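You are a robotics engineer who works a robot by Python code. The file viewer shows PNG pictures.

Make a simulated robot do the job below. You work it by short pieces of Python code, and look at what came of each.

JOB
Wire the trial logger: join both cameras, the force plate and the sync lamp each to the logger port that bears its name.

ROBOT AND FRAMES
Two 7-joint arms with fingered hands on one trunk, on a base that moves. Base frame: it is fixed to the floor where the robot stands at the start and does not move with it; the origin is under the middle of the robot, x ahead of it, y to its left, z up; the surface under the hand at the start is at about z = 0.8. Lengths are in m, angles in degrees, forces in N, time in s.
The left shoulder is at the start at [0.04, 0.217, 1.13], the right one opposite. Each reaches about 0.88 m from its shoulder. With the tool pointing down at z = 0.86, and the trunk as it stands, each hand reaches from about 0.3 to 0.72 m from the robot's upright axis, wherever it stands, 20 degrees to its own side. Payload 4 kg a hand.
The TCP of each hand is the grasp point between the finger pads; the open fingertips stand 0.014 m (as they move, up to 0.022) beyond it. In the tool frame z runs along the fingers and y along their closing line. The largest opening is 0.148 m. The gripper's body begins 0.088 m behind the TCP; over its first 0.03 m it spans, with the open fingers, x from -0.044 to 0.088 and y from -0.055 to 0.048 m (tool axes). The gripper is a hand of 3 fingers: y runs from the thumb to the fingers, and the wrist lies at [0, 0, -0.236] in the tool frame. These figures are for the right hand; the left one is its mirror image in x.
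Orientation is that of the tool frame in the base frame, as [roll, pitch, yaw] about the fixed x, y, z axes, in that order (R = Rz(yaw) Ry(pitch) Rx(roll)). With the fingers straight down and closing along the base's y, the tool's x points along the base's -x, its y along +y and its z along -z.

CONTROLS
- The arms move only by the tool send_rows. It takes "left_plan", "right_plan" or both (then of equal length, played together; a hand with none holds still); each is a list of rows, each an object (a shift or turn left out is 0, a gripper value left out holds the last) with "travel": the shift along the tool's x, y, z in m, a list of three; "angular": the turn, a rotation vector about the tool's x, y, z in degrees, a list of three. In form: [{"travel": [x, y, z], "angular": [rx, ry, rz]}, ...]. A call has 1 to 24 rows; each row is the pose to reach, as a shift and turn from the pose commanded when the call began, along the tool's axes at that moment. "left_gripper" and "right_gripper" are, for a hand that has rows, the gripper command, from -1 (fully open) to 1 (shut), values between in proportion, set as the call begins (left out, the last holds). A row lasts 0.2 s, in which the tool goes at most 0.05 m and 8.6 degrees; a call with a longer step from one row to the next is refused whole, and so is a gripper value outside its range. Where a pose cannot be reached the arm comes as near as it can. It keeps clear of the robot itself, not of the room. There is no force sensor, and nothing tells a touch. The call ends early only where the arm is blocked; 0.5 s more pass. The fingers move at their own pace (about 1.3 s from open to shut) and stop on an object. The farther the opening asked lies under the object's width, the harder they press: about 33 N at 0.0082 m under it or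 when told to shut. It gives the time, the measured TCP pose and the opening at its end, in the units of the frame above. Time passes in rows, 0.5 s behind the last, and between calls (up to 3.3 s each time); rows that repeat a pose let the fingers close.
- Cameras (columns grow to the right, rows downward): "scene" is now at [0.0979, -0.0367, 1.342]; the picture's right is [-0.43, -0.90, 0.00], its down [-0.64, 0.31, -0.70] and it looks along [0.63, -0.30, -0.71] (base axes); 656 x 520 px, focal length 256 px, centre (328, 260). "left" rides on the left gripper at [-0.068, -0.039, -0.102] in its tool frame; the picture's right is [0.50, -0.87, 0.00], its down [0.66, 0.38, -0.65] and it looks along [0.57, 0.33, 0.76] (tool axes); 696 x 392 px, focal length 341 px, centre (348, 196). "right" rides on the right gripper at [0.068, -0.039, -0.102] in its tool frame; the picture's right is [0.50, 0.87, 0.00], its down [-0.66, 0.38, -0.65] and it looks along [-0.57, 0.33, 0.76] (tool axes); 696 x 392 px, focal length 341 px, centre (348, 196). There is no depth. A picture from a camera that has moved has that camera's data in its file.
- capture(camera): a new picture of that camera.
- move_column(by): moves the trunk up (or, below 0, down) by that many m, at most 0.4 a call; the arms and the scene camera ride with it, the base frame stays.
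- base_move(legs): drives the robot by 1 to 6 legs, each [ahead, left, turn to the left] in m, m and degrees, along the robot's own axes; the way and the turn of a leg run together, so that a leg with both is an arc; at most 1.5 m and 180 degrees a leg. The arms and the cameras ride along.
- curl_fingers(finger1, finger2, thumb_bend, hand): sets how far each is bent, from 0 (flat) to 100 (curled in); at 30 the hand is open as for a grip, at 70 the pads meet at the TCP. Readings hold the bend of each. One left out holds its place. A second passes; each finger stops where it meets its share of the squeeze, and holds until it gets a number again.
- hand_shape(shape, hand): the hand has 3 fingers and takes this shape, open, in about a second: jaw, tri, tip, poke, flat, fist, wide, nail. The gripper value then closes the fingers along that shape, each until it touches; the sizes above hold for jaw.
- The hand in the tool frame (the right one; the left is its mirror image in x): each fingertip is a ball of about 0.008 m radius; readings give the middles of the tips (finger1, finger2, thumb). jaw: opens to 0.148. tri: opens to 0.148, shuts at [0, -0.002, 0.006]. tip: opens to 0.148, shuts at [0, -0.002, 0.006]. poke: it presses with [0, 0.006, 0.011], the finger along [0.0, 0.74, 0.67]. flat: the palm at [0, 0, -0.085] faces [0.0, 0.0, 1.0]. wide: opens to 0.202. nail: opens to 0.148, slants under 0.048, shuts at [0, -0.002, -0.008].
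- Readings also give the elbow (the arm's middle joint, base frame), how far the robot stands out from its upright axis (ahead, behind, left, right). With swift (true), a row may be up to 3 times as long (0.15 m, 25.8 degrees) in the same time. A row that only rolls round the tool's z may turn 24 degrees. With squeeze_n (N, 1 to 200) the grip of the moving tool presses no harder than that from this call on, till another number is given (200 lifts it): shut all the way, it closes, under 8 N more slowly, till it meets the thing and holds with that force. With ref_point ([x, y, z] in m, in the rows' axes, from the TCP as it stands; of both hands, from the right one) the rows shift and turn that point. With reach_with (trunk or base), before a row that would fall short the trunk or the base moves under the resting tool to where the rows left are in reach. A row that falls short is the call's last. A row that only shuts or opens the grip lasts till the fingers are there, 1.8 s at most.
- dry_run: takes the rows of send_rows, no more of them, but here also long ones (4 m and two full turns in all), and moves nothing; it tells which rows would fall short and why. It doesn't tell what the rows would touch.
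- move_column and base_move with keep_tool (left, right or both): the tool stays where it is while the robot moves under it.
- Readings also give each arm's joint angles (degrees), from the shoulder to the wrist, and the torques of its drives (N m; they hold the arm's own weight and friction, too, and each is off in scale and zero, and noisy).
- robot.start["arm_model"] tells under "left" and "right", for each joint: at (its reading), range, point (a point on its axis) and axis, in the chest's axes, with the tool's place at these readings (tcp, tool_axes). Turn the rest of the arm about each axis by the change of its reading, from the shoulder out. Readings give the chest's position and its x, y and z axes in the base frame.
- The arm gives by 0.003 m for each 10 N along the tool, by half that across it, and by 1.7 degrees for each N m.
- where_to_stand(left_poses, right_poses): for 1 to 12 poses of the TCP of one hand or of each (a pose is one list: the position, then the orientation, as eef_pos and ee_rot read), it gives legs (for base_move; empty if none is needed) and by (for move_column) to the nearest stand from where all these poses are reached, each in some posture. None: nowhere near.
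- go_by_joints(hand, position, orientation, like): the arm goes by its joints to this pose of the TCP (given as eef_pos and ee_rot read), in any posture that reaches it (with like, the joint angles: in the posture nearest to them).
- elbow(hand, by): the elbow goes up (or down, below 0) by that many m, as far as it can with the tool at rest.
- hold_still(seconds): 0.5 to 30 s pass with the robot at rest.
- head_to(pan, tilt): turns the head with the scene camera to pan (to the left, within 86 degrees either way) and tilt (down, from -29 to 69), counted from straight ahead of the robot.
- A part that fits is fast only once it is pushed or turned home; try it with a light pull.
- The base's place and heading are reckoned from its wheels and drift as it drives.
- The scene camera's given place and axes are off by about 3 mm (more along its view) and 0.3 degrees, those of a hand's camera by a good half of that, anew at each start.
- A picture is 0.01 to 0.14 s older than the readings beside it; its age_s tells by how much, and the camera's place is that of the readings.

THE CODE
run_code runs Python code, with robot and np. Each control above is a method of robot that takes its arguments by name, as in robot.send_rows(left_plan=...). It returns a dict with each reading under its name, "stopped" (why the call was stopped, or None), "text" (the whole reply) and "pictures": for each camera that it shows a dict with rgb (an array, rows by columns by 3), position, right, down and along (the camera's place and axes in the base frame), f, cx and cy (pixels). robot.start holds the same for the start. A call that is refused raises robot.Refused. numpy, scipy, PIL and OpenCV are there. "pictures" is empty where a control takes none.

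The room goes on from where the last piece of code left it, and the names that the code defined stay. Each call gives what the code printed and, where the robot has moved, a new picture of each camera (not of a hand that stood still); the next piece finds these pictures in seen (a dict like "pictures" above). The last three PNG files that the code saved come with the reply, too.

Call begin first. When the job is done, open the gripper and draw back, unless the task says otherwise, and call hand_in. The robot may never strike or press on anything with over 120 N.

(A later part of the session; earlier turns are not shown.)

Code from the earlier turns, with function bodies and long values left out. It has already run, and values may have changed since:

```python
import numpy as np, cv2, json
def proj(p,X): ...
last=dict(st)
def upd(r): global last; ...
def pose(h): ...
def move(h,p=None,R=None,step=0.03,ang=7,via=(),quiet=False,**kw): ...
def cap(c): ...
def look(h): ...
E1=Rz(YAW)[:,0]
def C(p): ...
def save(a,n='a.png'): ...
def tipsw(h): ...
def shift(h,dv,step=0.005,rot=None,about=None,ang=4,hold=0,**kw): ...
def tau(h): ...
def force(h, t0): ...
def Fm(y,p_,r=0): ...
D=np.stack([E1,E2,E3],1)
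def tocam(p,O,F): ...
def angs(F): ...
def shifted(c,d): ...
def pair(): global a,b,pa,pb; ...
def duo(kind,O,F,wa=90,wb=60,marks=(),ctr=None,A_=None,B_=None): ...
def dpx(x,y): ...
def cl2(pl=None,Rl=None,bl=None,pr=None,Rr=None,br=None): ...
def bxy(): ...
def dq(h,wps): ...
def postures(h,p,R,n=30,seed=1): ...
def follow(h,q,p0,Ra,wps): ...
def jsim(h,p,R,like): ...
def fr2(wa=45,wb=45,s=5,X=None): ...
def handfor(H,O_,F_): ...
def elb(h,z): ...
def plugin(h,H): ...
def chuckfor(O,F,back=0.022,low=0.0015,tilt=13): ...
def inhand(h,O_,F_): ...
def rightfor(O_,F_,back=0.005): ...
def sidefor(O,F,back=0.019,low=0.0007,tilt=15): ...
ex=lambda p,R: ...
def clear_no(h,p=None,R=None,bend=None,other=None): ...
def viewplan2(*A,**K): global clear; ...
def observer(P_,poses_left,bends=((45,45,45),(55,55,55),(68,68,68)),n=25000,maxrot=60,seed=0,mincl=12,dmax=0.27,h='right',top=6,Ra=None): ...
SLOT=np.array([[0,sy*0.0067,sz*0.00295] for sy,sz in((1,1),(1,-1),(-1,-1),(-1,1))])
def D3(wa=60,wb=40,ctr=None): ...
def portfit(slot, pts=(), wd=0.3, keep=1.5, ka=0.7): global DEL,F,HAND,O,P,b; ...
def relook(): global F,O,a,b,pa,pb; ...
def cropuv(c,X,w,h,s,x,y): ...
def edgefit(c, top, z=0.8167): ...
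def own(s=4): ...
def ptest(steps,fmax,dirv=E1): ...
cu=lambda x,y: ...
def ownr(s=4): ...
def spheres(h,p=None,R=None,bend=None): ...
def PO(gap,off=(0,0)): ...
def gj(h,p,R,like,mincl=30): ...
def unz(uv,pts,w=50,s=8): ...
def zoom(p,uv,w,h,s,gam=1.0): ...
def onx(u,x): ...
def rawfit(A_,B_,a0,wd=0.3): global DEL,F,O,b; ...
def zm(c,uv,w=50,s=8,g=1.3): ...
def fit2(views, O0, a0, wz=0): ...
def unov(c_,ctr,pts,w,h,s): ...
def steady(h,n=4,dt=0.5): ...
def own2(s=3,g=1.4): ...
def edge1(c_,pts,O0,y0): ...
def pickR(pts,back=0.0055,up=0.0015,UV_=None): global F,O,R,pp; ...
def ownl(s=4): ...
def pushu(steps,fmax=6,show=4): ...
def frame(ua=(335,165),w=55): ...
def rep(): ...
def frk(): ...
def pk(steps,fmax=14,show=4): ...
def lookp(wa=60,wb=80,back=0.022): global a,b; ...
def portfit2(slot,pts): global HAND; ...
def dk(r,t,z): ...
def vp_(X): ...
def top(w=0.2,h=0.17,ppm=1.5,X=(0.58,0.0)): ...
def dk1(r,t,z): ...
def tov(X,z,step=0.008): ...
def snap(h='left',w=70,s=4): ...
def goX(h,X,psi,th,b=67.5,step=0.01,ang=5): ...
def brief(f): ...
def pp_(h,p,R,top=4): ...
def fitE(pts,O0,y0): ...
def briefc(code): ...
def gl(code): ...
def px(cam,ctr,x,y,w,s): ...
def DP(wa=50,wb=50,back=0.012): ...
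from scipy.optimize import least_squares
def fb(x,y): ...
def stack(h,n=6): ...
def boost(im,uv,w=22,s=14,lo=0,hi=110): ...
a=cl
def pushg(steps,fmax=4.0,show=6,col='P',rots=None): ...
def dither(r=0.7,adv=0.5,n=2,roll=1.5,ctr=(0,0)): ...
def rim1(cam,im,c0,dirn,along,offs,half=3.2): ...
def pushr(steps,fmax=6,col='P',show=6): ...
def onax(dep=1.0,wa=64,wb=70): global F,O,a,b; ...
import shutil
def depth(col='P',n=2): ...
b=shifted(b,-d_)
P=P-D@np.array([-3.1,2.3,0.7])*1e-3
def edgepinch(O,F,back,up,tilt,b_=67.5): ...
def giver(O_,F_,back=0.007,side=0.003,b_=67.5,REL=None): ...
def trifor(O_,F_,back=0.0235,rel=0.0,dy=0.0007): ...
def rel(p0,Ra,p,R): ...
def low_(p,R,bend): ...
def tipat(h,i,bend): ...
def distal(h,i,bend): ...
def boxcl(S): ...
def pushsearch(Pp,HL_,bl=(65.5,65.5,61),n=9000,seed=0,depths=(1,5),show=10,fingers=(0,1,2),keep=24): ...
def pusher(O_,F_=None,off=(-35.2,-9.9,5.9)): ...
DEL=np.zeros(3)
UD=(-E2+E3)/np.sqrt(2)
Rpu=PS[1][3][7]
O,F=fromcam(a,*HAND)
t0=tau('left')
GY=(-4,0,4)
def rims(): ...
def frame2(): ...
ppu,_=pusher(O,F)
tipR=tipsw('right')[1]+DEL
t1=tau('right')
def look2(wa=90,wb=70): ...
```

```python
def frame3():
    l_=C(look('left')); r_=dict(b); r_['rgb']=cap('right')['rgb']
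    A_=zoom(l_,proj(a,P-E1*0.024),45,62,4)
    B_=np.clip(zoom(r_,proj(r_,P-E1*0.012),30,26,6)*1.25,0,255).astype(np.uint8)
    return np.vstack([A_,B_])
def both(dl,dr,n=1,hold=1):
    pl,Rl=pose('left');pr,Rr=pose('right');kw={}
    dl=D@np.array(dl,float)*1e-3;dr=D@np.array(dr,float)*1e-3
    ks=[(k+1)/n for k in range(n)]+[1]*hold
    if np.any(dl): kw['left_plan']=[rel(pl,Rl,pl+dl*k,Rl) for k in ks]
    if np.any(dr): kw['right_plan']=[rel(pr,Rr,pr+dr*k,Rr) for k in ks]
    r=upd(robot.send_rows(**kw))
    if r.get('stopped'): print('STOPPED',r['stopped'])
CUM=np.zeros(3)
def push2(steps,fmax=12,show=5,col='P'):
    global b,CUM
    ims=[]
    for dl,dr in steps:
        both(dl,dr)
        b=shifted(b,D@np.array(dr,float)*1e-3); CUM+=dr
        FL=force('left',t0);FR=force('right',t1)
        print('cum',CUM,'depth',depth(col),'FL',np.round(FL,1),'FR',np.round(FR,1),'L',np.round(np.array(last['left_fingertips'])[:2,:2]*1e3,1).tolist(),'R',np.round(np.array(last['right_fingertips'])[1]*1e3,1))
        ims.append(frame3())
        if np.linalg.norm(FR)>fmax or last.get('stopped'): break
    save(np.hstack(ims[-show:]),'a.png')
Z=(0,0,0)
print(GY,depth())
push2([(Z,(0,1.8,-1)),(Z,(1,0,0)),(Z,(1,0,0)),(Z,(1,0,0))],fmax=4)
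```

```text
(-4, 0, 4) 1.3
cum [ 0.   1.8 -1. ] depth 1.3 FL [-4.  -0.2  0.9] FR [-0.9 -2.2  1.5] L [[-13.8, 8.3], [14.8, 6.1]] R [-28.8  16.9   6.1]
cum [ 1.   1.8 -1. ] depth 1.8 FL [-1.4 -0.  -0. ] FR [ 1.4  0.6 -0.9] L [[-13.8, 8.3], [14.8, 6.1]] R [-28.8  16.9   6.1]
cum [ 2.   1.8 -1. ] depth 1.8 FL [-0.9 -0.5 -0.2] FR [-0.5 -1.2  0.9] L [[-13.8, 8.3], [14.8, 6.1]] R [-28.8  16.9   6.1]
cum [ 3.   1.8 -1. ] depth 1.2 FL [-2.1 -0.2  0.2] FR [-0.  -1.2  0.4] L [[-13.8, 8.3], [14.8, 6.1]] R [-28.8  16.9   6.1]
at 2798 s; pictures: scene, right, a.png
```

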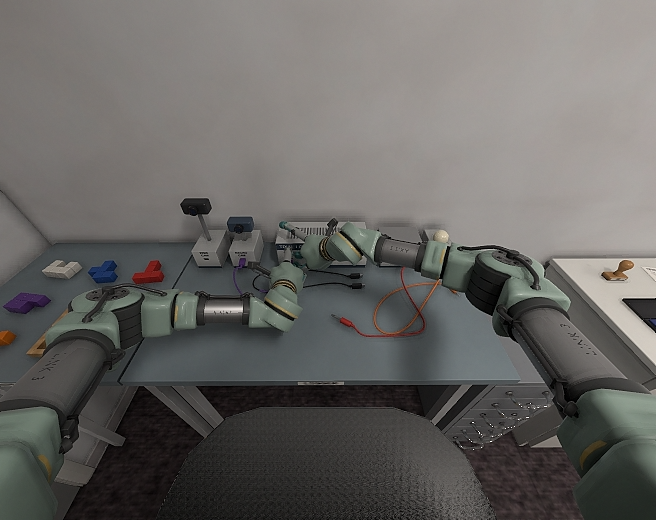

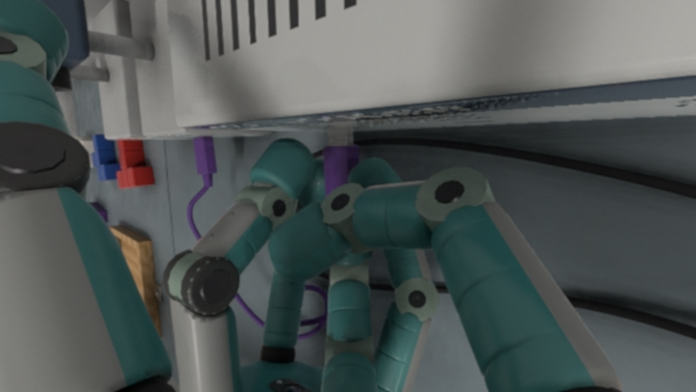

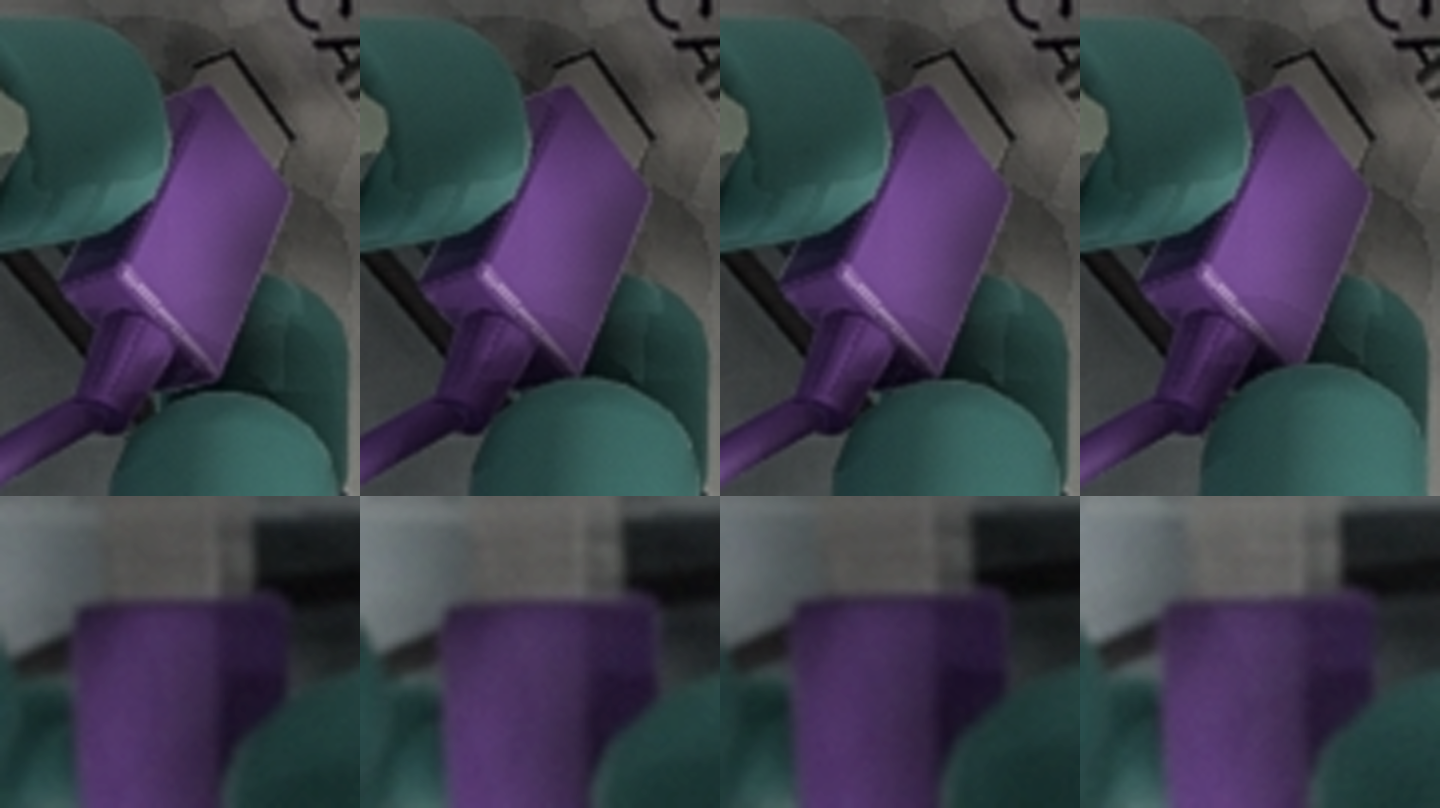

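```python
push2([(Z,(1,0,0))]*4,fmax=5)
```

```text
cum [ 4.   1.8 -1. ] depth 1.6 FL [-2.4 -0.2  0.4] FR [-0.4 -2.   1.3] L [[-13.8, 8.3], [14.8, 6.1]] R [-28.8  16.9   6.1]
cum [ 5.   1.8 -1. ] depth 1.2 FL [-2.4 -0.1  0.1] FR [-0.2 -1.2  0.7] L [[-13.8, 8.3], [14.8, 6.1]] R [-28.8  16.9   6.1]
cum [ 6.   1.8 -1. ] depth 1.3 FL [-2.9  0.4  1.2] FR [-0.3 -0.6  0.4] L [[-15.1, 10.4], [15.4, 7.3]] R [-29.7  16.3   5. ]
cum [ 7.   1.8 -1. ] depth 0.3 FL [-0.5  0.   0.3] FR [-0.2 -1.3  1.1] L [[-13.5, 9.4], [15.8, 6.8]] R [-30.6  17.1   5.9]
at 2804 s; pictures: scene, right, a.png
```

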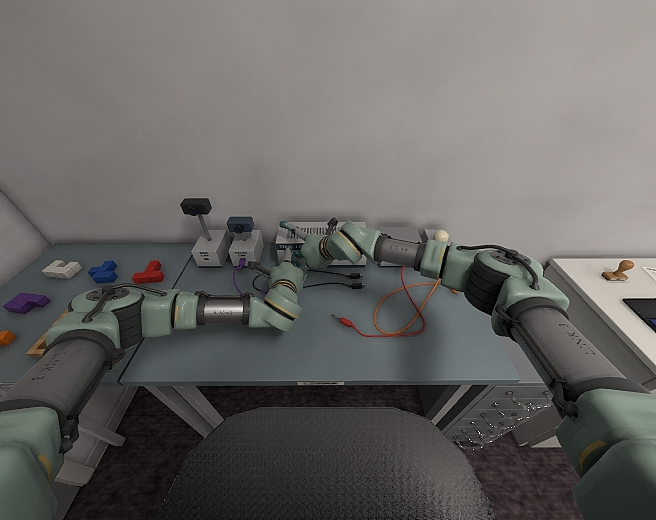

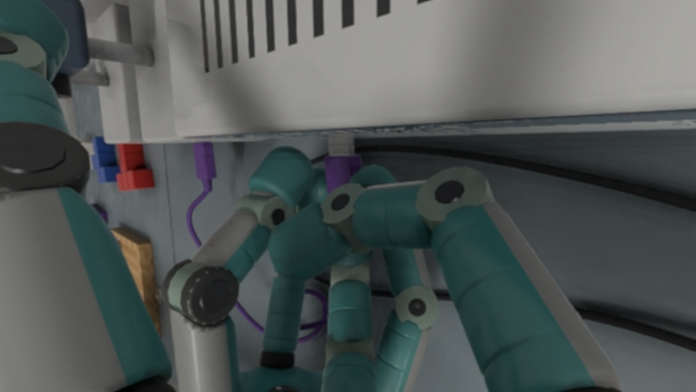

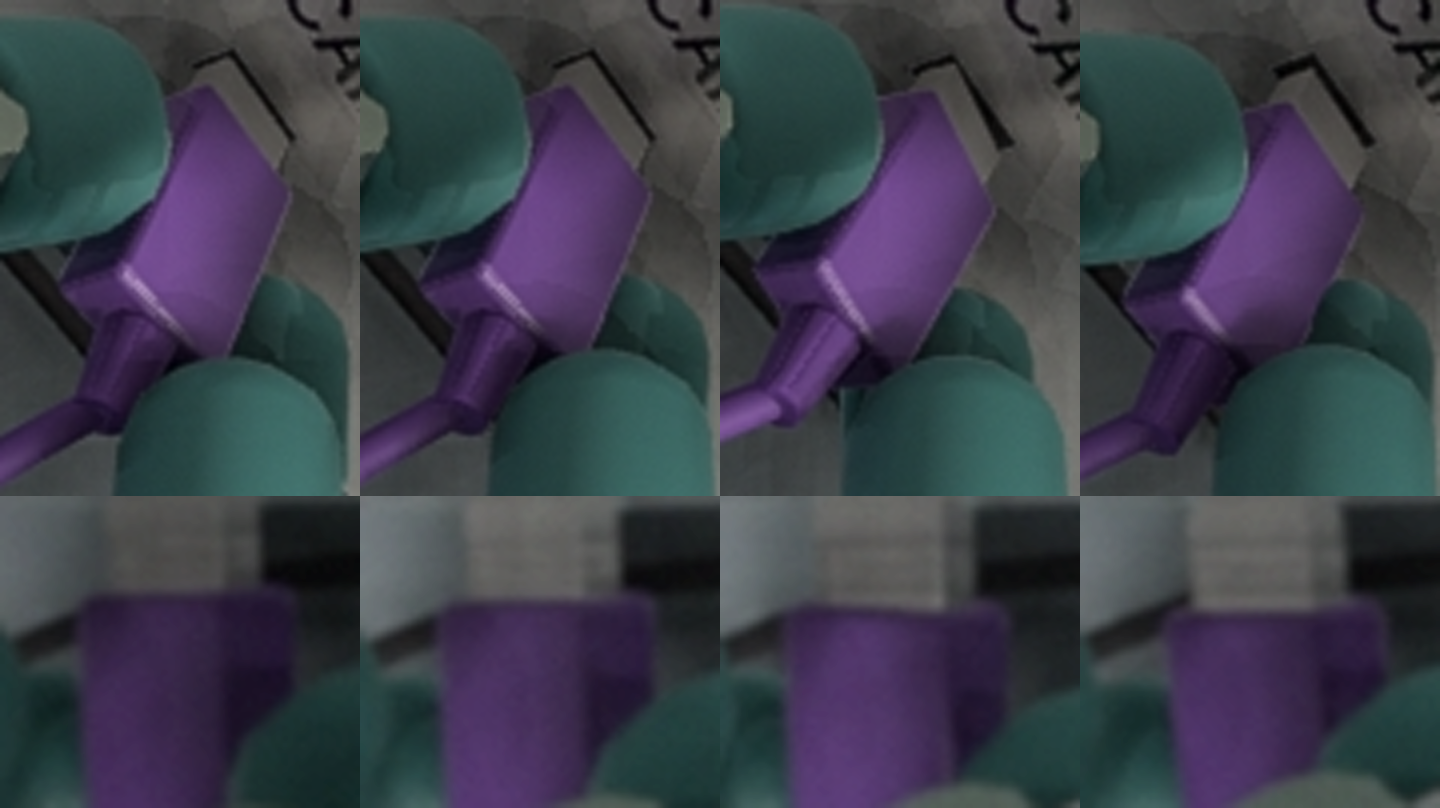

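```python
look2(70,60)
print(last['left_fingertips'],last['right_fingertips'])
```

```text
R tip [-31.4  -8.9   6.3] FL [-0.9  0.2  0.4] FR [-0.3 -1.2  1.1] [65.0, 65.0, 61.0] [92.0, 56.0, 8.0] [[-13.5, 9.4, 6.3], [15.8, 6.8, 6.8]] [-30.8  17.4   5.9]
[[-0.0135, 0.0094, 0.0063], [0.0158, 0.0068, 0.0068], [-0.0001, -0.0246, 0.0051]] [[-0.0174, -0.0101, -0.0306], [-0.0308, 0.0174, 0.0059], [0.0006, -0.0984, -0.004]]
at 2805 s; pictures: scene, a.png
```

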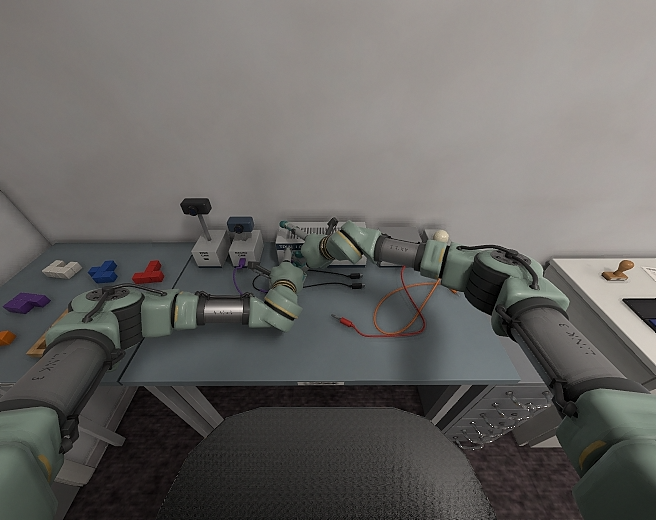

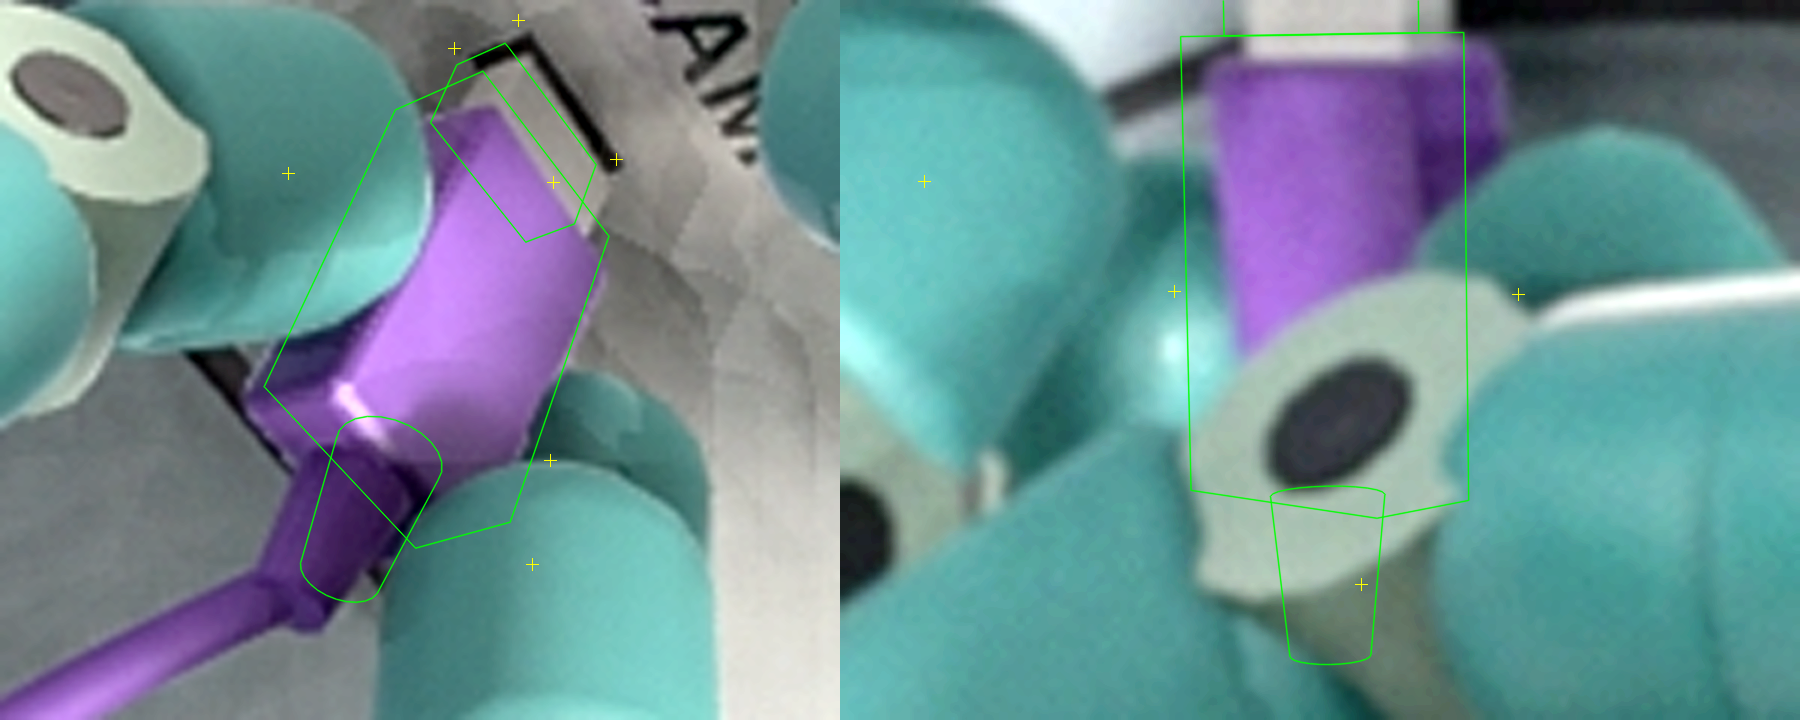

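```python
push2([(Z,(-2,0,0)),(Z,(-2,0,0))],fmax=8); shutil.copy('a.png','b.png')
rims()
pair()
tipR=tipsw('right')[1]+DEL
duo('U',O,F,wa=75,wb=60,marks=list(P+SLOT@D.T)+[tipR]+list(tipsw('left')),ctr=P-E1*0.02)
```

```text
cum [ 5.   1.8 -1. ] depth -0.2 FL [ 0.6 -0.2  0. ] FR [ 1.1 -0.2 -0. ] L [[-13.5, 9.4], [15.8, 6.8]] R [-28.7  16.3   6.3]
cum [ 3.   1.8 -1. ] depth -0.5 FL [-1.  -0.3  0.6] FR [ 1.4  1.3 -1. ] L [[-13.5, 9.4], [15.8, 6.8]] R [-28.7  17.3   6.8]
  topA [1.36, 1.4, 1.55] left [1.56]
at 2809 s; pictures: scene, right, b.png, a.png
```

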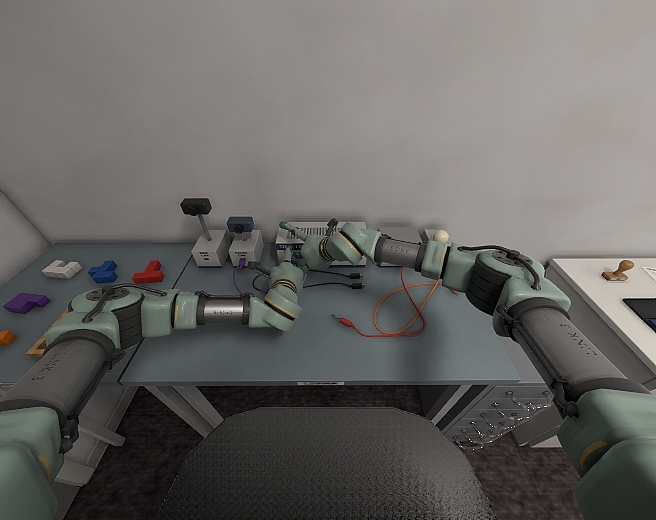

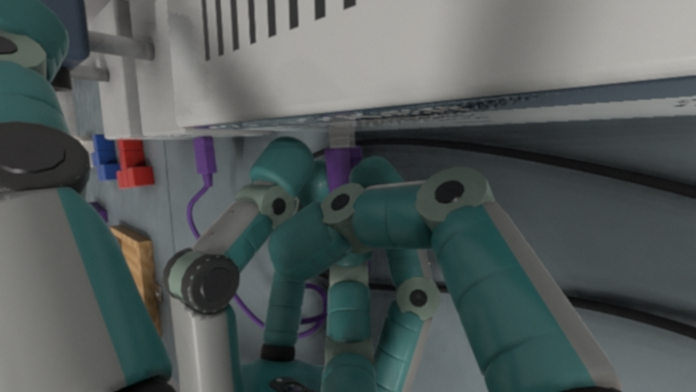

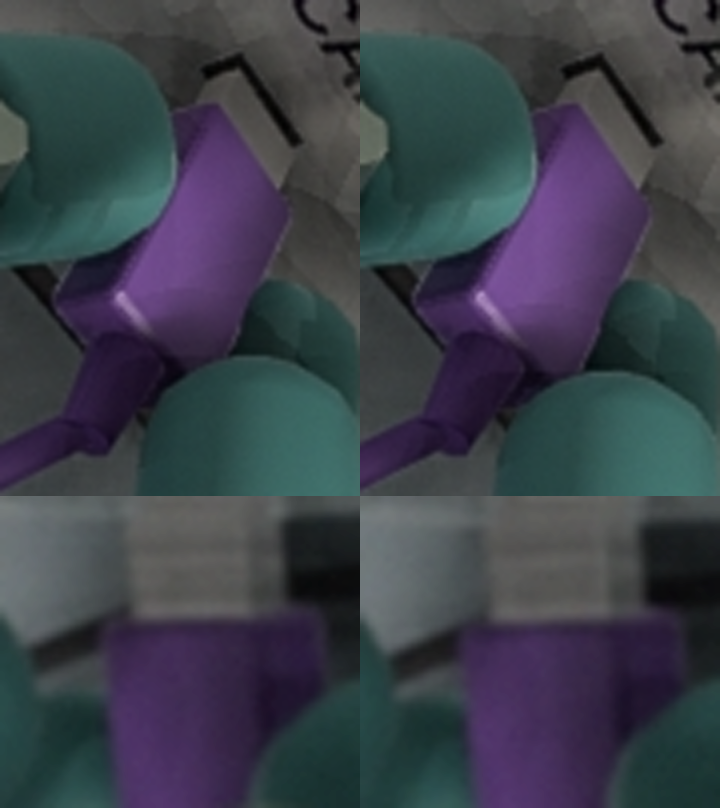

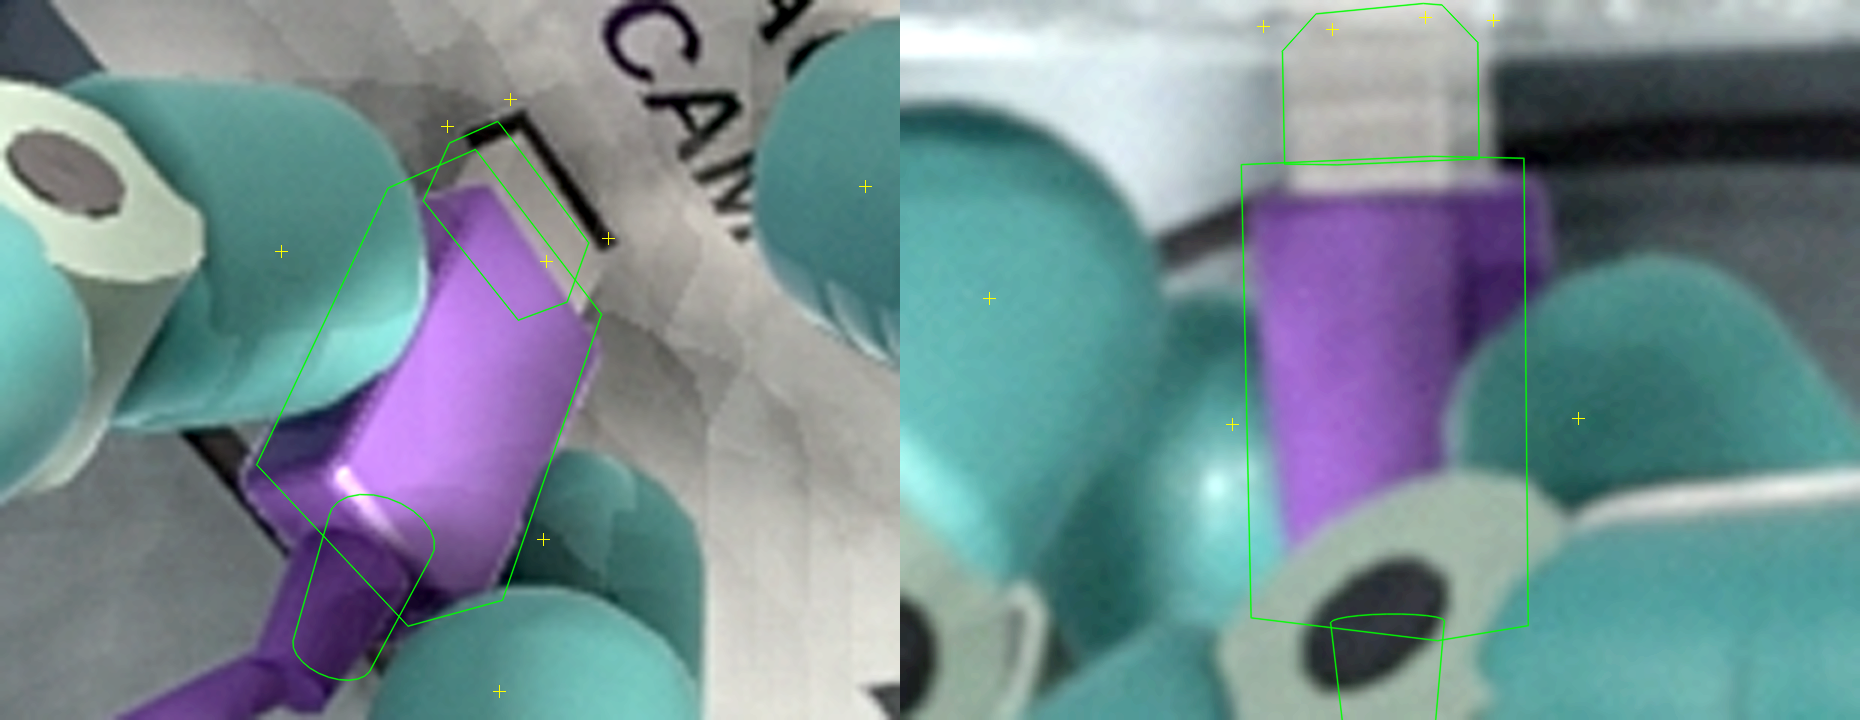

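```python
both(Z,(-1,-7,7),n=3); CUM+=np.array((-1,-7,7))
pair()
tipR=tipsw('right')[1]+DEL
duo('U',O,F,wa=70,wb=55,marks=list(P+SLOT@D.T)+[tipR]+list(tipsw('left')),ctr=P-E1*0.02)
```

```text
at 2811 s; pictures: scene, right, a.png
```

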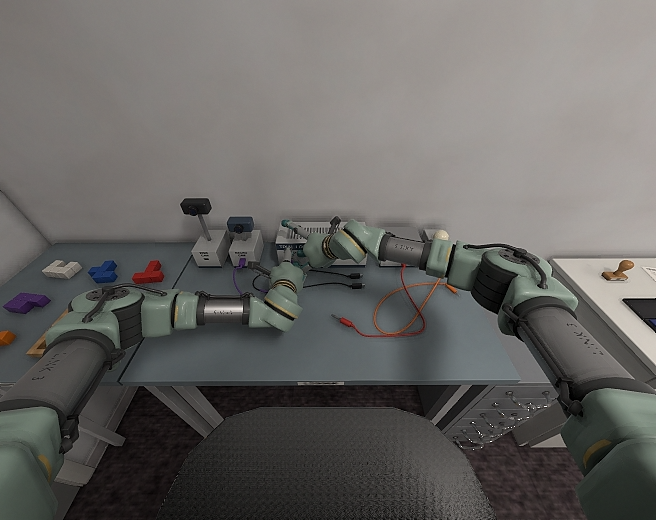

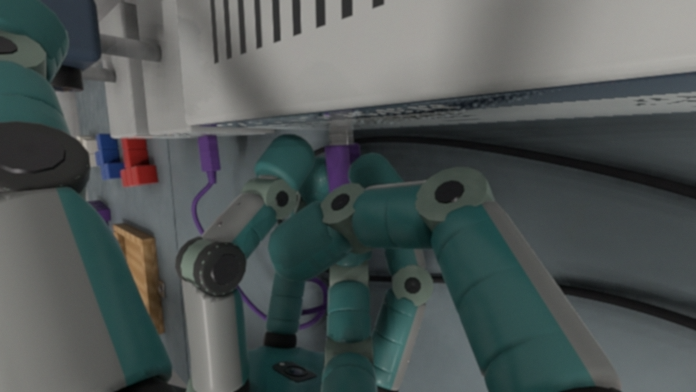

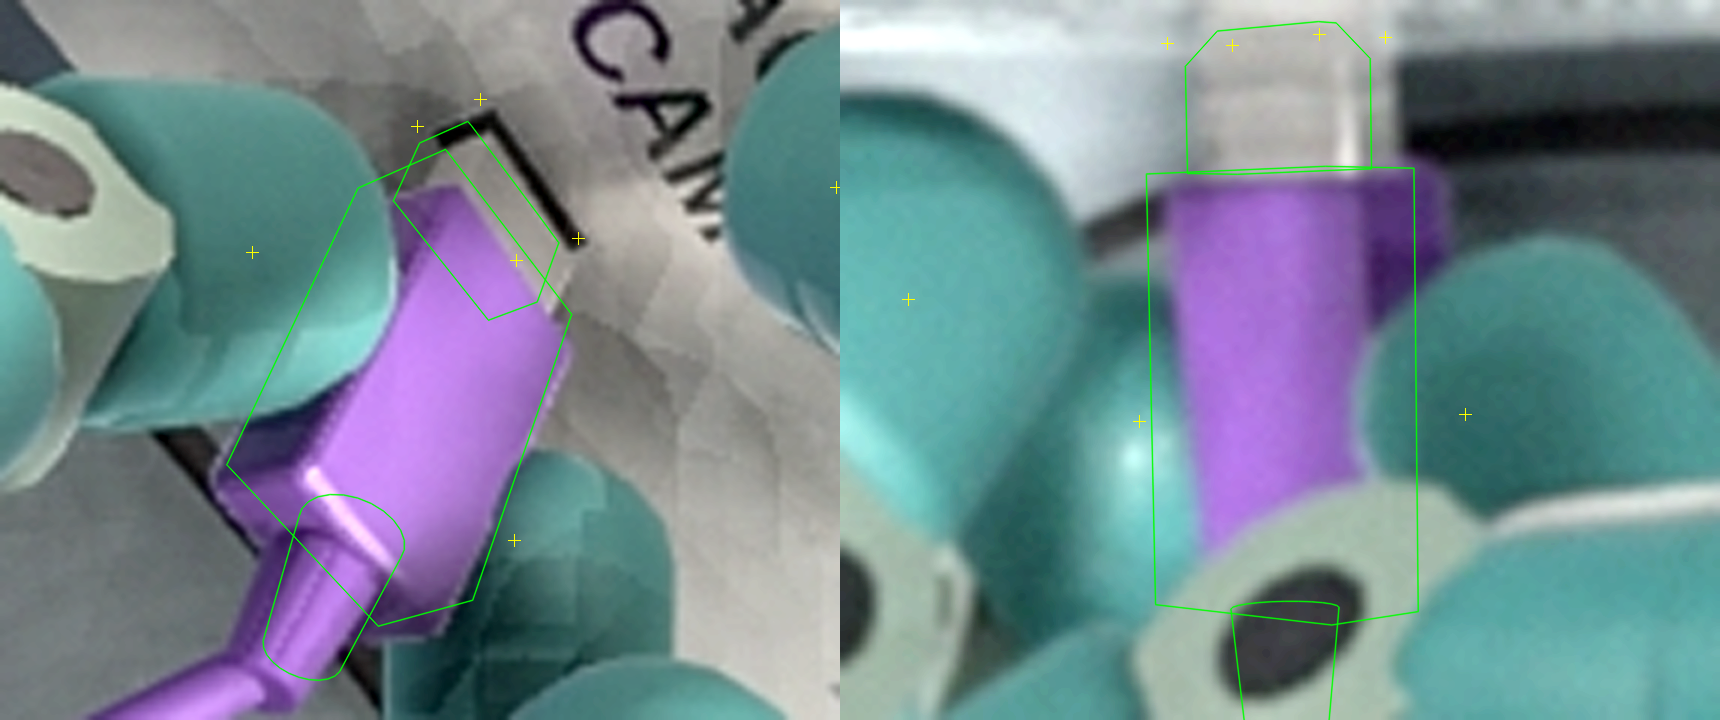

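```python
HAND=tocam(a,O,F)
portfit([(492,113,(1,1)),(587,245,(-1,1))],
 [(460,186,(0,7.7,3.7)),(572,345,(0,-7.7,3.7)),(308,468,(-28,7.7,3.7)),(438,632,(-28,-7.7,3.7)),(215,488,(-28,7.7,-3.7)),(268,685,(-38,0,0),0.5),(1168,185,(0,7.7,3.7)),(1358,180,(0,-7.7,3.7)),(1445,170,(0,-7.7,-3.7)),(1203,545,(-23.5,7.7,3.7),0.5)],keep=0.05,ka=0.02)
print(np.round((tipsw('left')-O)@F*1e3,1), np.round((tipsw('right')[1]+DEL-O)@F*1e3,1))
duo('U',O,F,wa=70,wb=55,marks=list(P+SLOT@D.T)+[tipsw('right')[1]+DEL]+list(tipsw('left')),ctr=P-E1*0.02)
```

```text
res [ 0.1 -0.1 -0.1  0.1  0.1 -0.4 -0.2  0.1 -0.5  0.3 -0.   0.3  0.6 -0.   0.  -0.3  0.8 -0.3  0.3  0.1 -1.   0.2 -0.2  0.1] 
d [ 0.   1.1 -1.1] dP [ 3.9 -3.1 -2.4] dO [-0.5 -2.1 -0.3] ypr [0.  3.9 2.4] tip rel port [-3.5  1.1  2.6]
[[-16.3  16.5  -0.2]
 [-14.3 -12.8   1. ]
 [ -4.3   2.3  31.3]] [-33.7 -13.1  14.8]
at 2811 s; pictures: a.png
```

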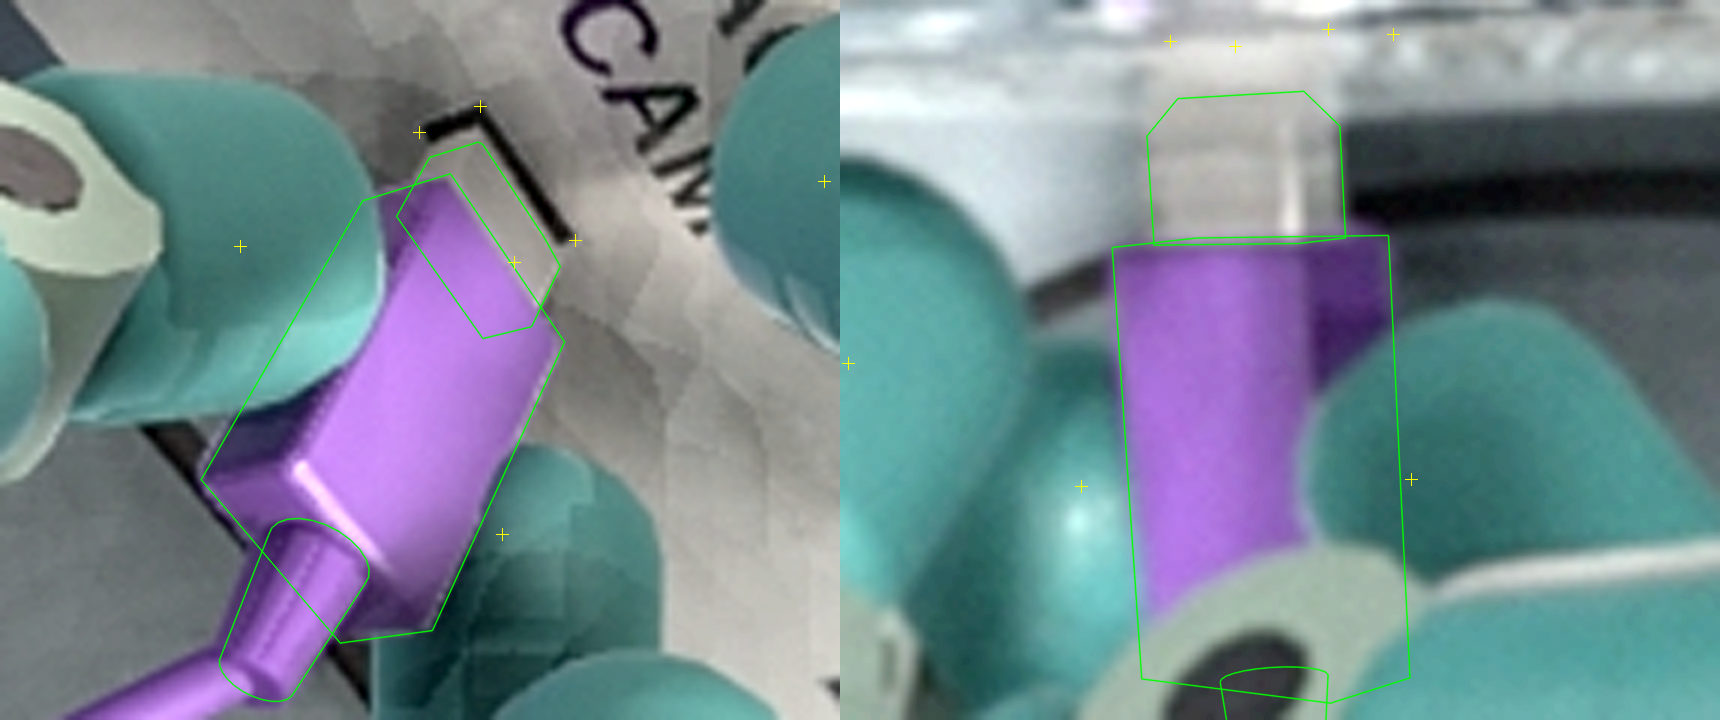

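```python
los=(O-a['position']);los/=np.linalg.norm(los)
yoff=(tipsw('left')[:2].mean(0)-O)@F[:,1]
t_=yoff/(los@F[:,1]); print(t_)
O=O+los*t_; DEL=DEL+los*t_; b=shifted(b,los*t_)
lp=(P-a['position']);lp/=np.linalg.norm(lp)
t2=((O+F[:,0]*0.0095-P)@E1+0.0005)/(lp@E1); P=P+lp*t2
HAND=tocam(a,O,F);HL=inhand('left',O,F)
print(P,O,DEL,'tip rel',(O+F[:,0]*0.0095-P)@D*1e3)
print(np.round((tipsw('left')-O)@F*1e3,1), np.round((tipsw('right')[1]+DEL-O)@F*1e3,1))
print(depth()); rims(); print(force('left',t0))
AC=proj(a,P-E1*0.002)
pushr([(0.6,0,0),(0.6,0,0)],fmax=4)
```

```text
-0.004187362229899482
[ 0.6977 -0.1173  0.8408] [ 0.6877 -0.1165  0.8412] [-0.0018  0.0061 -0.0009] tip rel [-0.5    -0.0846  1.0777]
[[-13.4  14.7  -2.7]
 [-11.4 -14.7  -1.4]
 [ -1.4   0.5  28.8]] [-33.7 -13.1  14.8]
-0.8
  topA [1.28, 1.48, 1.59] left [1.57]
[-0.4882  0.1122  0.5695]
depth -0.8 F [-1.1  0.2  1. ] [[-13.0, 10.0, 6.0], [15.8, 6.8, 6.8]]
  topA [1.36, 1.52, 1.49] left [1.55]
depth -0.8 F [-0.2 -0.1  0.3] [[-13.0, 10.0, 6.0], [15.8, 6.8, 6.8]]
  topA [1.41, 1.5, 1.51] left [1.52]
at 2814 s; pictures: scene, a.png
```

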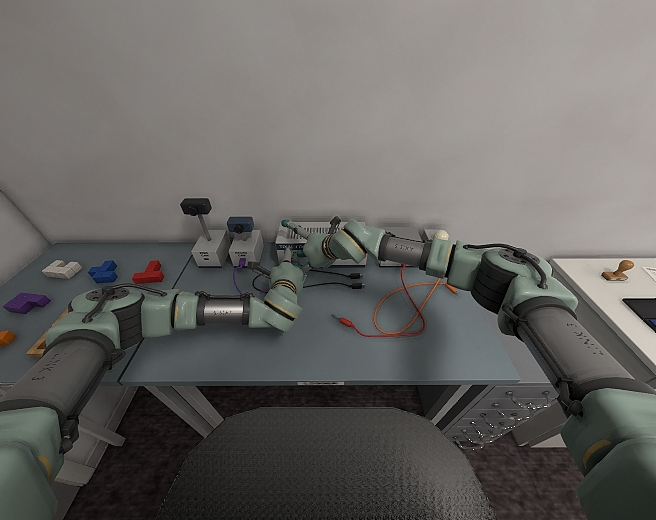

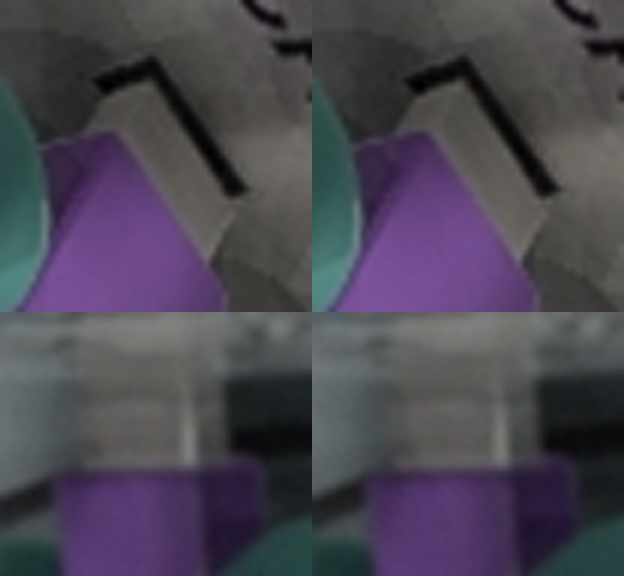

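```python
pushr([(0.6,0.2,0),(0.6,0.2,0),(0.6,0,0),(0.6,0,0)],fmax=2.6)
```

```text
depth -0.8 F [-0.3 -0.3  0.4] [[-15.4, 7.5, 6.3], [13.9, 10.0, 6.5]]
  topA [0.75, 1.49, 1.69] left [1.68]
depth -0.7 F [-2.4  0.3  0.5] [[-15.4, 7.5, 6.3], [14.5, 8.4, 6.6]]
  topA [0.75, 1.44, 1.5] left [1.52]
depth -0.4 F [-2.6  0.   0.6] [[-15.4, 7.5, 6.3], [14.5, 8.4, 6.6]]
  topA [0.65, 1.37, 1.39] left [1.48]
at 2820 s; pictures: scene, a.png
```

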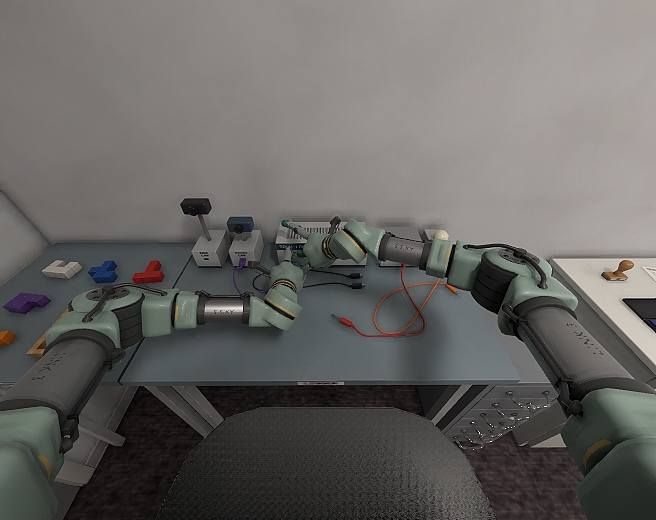

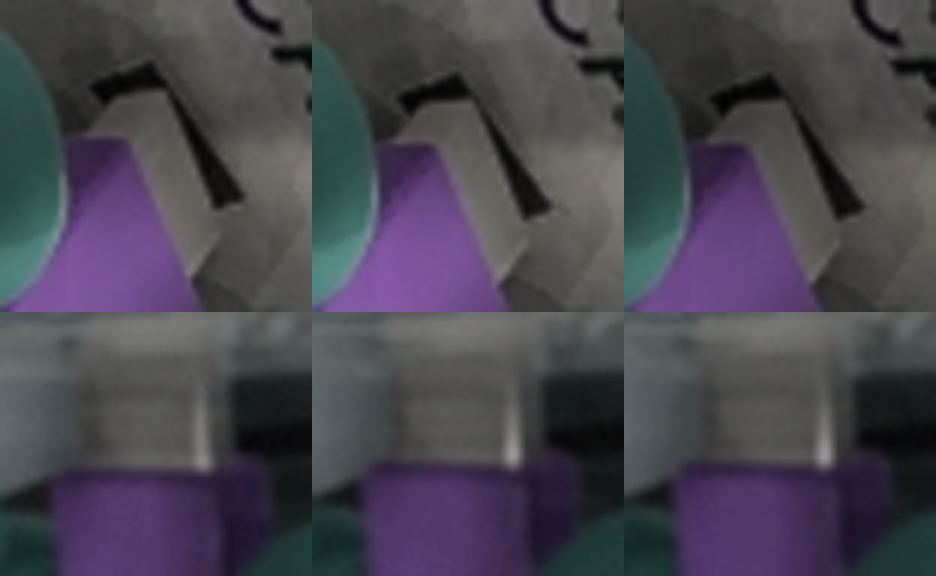

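```python
pushr([(-1,0,0),(-1,0,0),(-0.8,0,0)],fmax=6); shutil.copy('a.png','b.png')
pair()
duo('U',O,F,wa=70,wb=55,marks=list(P+SLOT@D.T)+list(tipsw('left')),ctr=P-E1*0.02)
```

```text
depth -0.5 F [-2.  -0.2  0.3] [[-15.4, 7.5, 6.3], [14.5, 8.4, 6.6]]
  topA [0.66, 1.4, 1.41] left [1.49]
depth -1.6 F [ 1.4 -0.8  0.3] [[-15.4, 7.5, 6.3], [14.5, 8.4, 6.6]]
  topA [0.81, 1.29, 1.68] left [1.35]
depth -2.5 F [ 0.7 -0.1  0.1] [[-13.8, 7.7, 5.6], [14.5, 8.4, 6.6]]
  topA [0.81, 1.51, 1.53] left [1.81]
at 2826 s; pictures: scene, b.png, a.png
```

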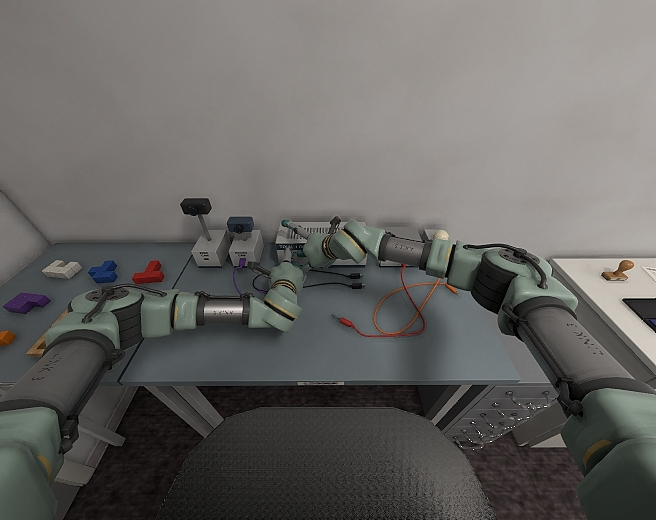

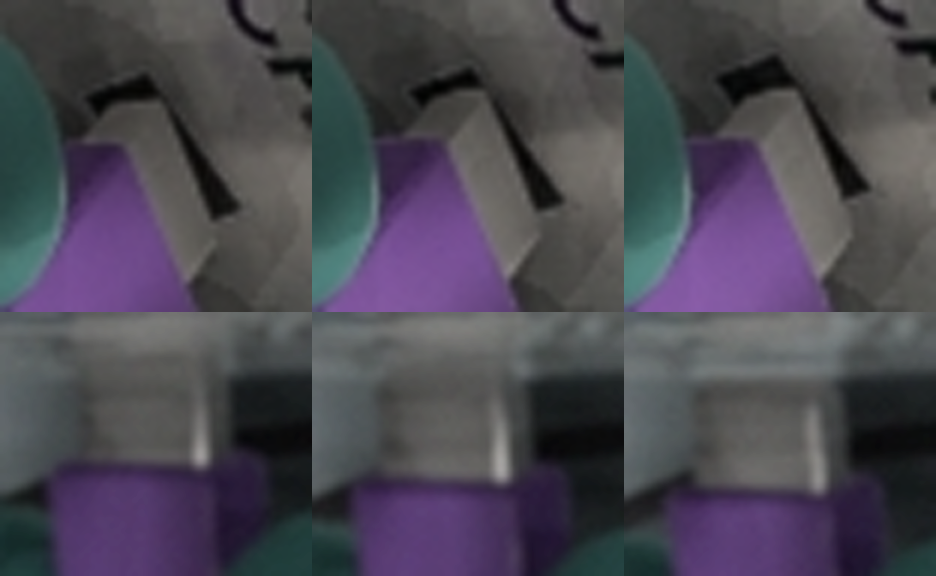

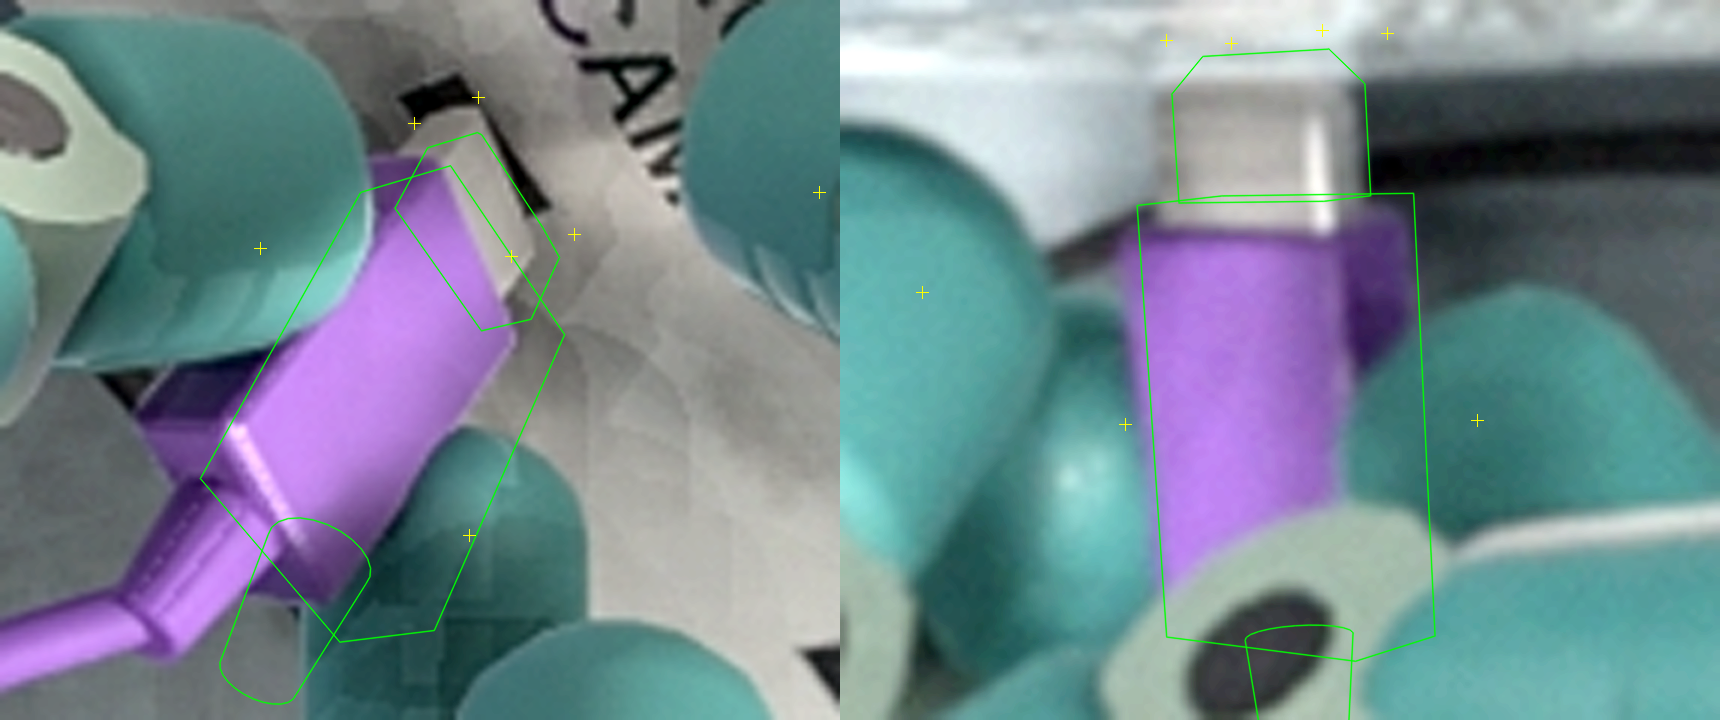

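```python
def portfit3(slot,pts,wp=1.5,wd=0.3,wP=0.25):
    # like portfit2, with the plug midway between the left fingertips and the port's depth kept
    global O,F,P,b,DEL,HAND,HL
    a0=angs(F);O0=O.copy();TL=tipsw('left')[:2].mean(0)
    S=[(dpx(*t[:2]),np.array([0,t[2][0]*0.0067,t[2][1]*0.00295])) for t in slot];U=[(dpx(*t[:2]),np.array(t[2])*1e-3,t[3] if len(t)>3 else 1) for t in pts]
    def res(x):
        cs={'a':a,'b':shifted(b,x[:3]*1e-3)};P_=P+x[3:6]*1e-3;O_=O0+x[6:9]*1e-3;F_=Fm(*x[9:12]);r=[]
        for (c,u),X in S: r.append(proj(cs[c],P_+D@X)-u)
        for (c,u),X,w_ in U: r.append(w_*(proj(cs[c],O_+F_@X)-u))
        r+=[[wp*1e3*(TL-O_)@F_[:,1]],[3*(x[3:6]-x[:3])@E1],x[:3]*wd*0.3,x[3:6]*0.02,x[6:9]*0.02,(x[9:]-a0)*0.02];return np.concatenate(r)
    s=least_squares(res,np.r_[np.zeros(9),a0]);x=s.x
    DEL=DEL+x[:3]*1e-3;b=shifted(b,x[:3]*1e-3);P=P+x[3:6]*1e-3;O=O0+x[6:9]*1e-3;F=Fm(*x[9:]);HAND=tocam(a,O,F);HL=inhand('left',O,F)
    print('res',np.round(s.fun[:-12],1),'\nd',np.round(x[:3],1),'dP',np.round(x[3:6]@D,1),'dO',np.round(x[6:9]@D,1),'ypr',np.round(x[9:],1),'tip rel port',np.round((O+F[:,0]*0.0095-P)@D*1e3,1))
    print('left tips',np.round((tipsw('left')-O)@F*1e3,1).tolist())
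portfit3([(458,74,(1,1)),(550,207,(-1,1))],
 [(437,157,(0,7.7,3.7)),(516,335,(0,-7.7,3.7)),(235,425,(-28,7.7,3.7)),(328,600,(-28,-7.7,3.7)),(137,420,(-28,7.7,-3.7)),(145,630,(-38,0,0),0.5),(478,106,(9.5,6,2.25)),(533,250,(9.5,-6,2.25)),
  (1120,240,(0,7.7,3.7)),(1338,232,(0,-7.7,3.7)),(1405,212,(0,-7.7,-3.7)),(1158,85,(9.5,6,2.25),0.5),(1315,85,(9.5,-6,2.25),0.5)])
duo('U',O,F,wa=70,wb=55,marks=list(P+SLOT@D.T)+list(tipsw('left')),ctr=P-E1*0.02)
print(pose('left')[1].T@D)
```

```text
res [-0.2 -0.1  0.2  0.1 -0.6  0.9 -1.4  0.1 -0.7  0.1 -0.2  0.3  0.9  0.4  0.9 -0.6  1.   0.2  0.7 -1.6  0.7 -1.5  0.2  1.2 -0.8  0.9 -0.4 -0.8  0.3 -0.5 -0.4
  0. ] 
d [ 3.9  0.4 -5. ] dP [ 3.8  0.5 -2.9] dO [ 2.3  0.5 -3.6] ypr [-5.1  8.8 12.5] tip rel port [-2.1 -1.   1.2]
left tips [[-17.8, 13.7, 2.6], [-14.4, -14.3, 5.2], [-2.0, 5.4, 32.8]]
[[ 0.0244 -0.9971 -0.0715]
 [-0.3156  0.0602 -0.947 ]
 [ 0.9486  0.0456 -0.3132]]
at 2826 s; pictures: a.png
```

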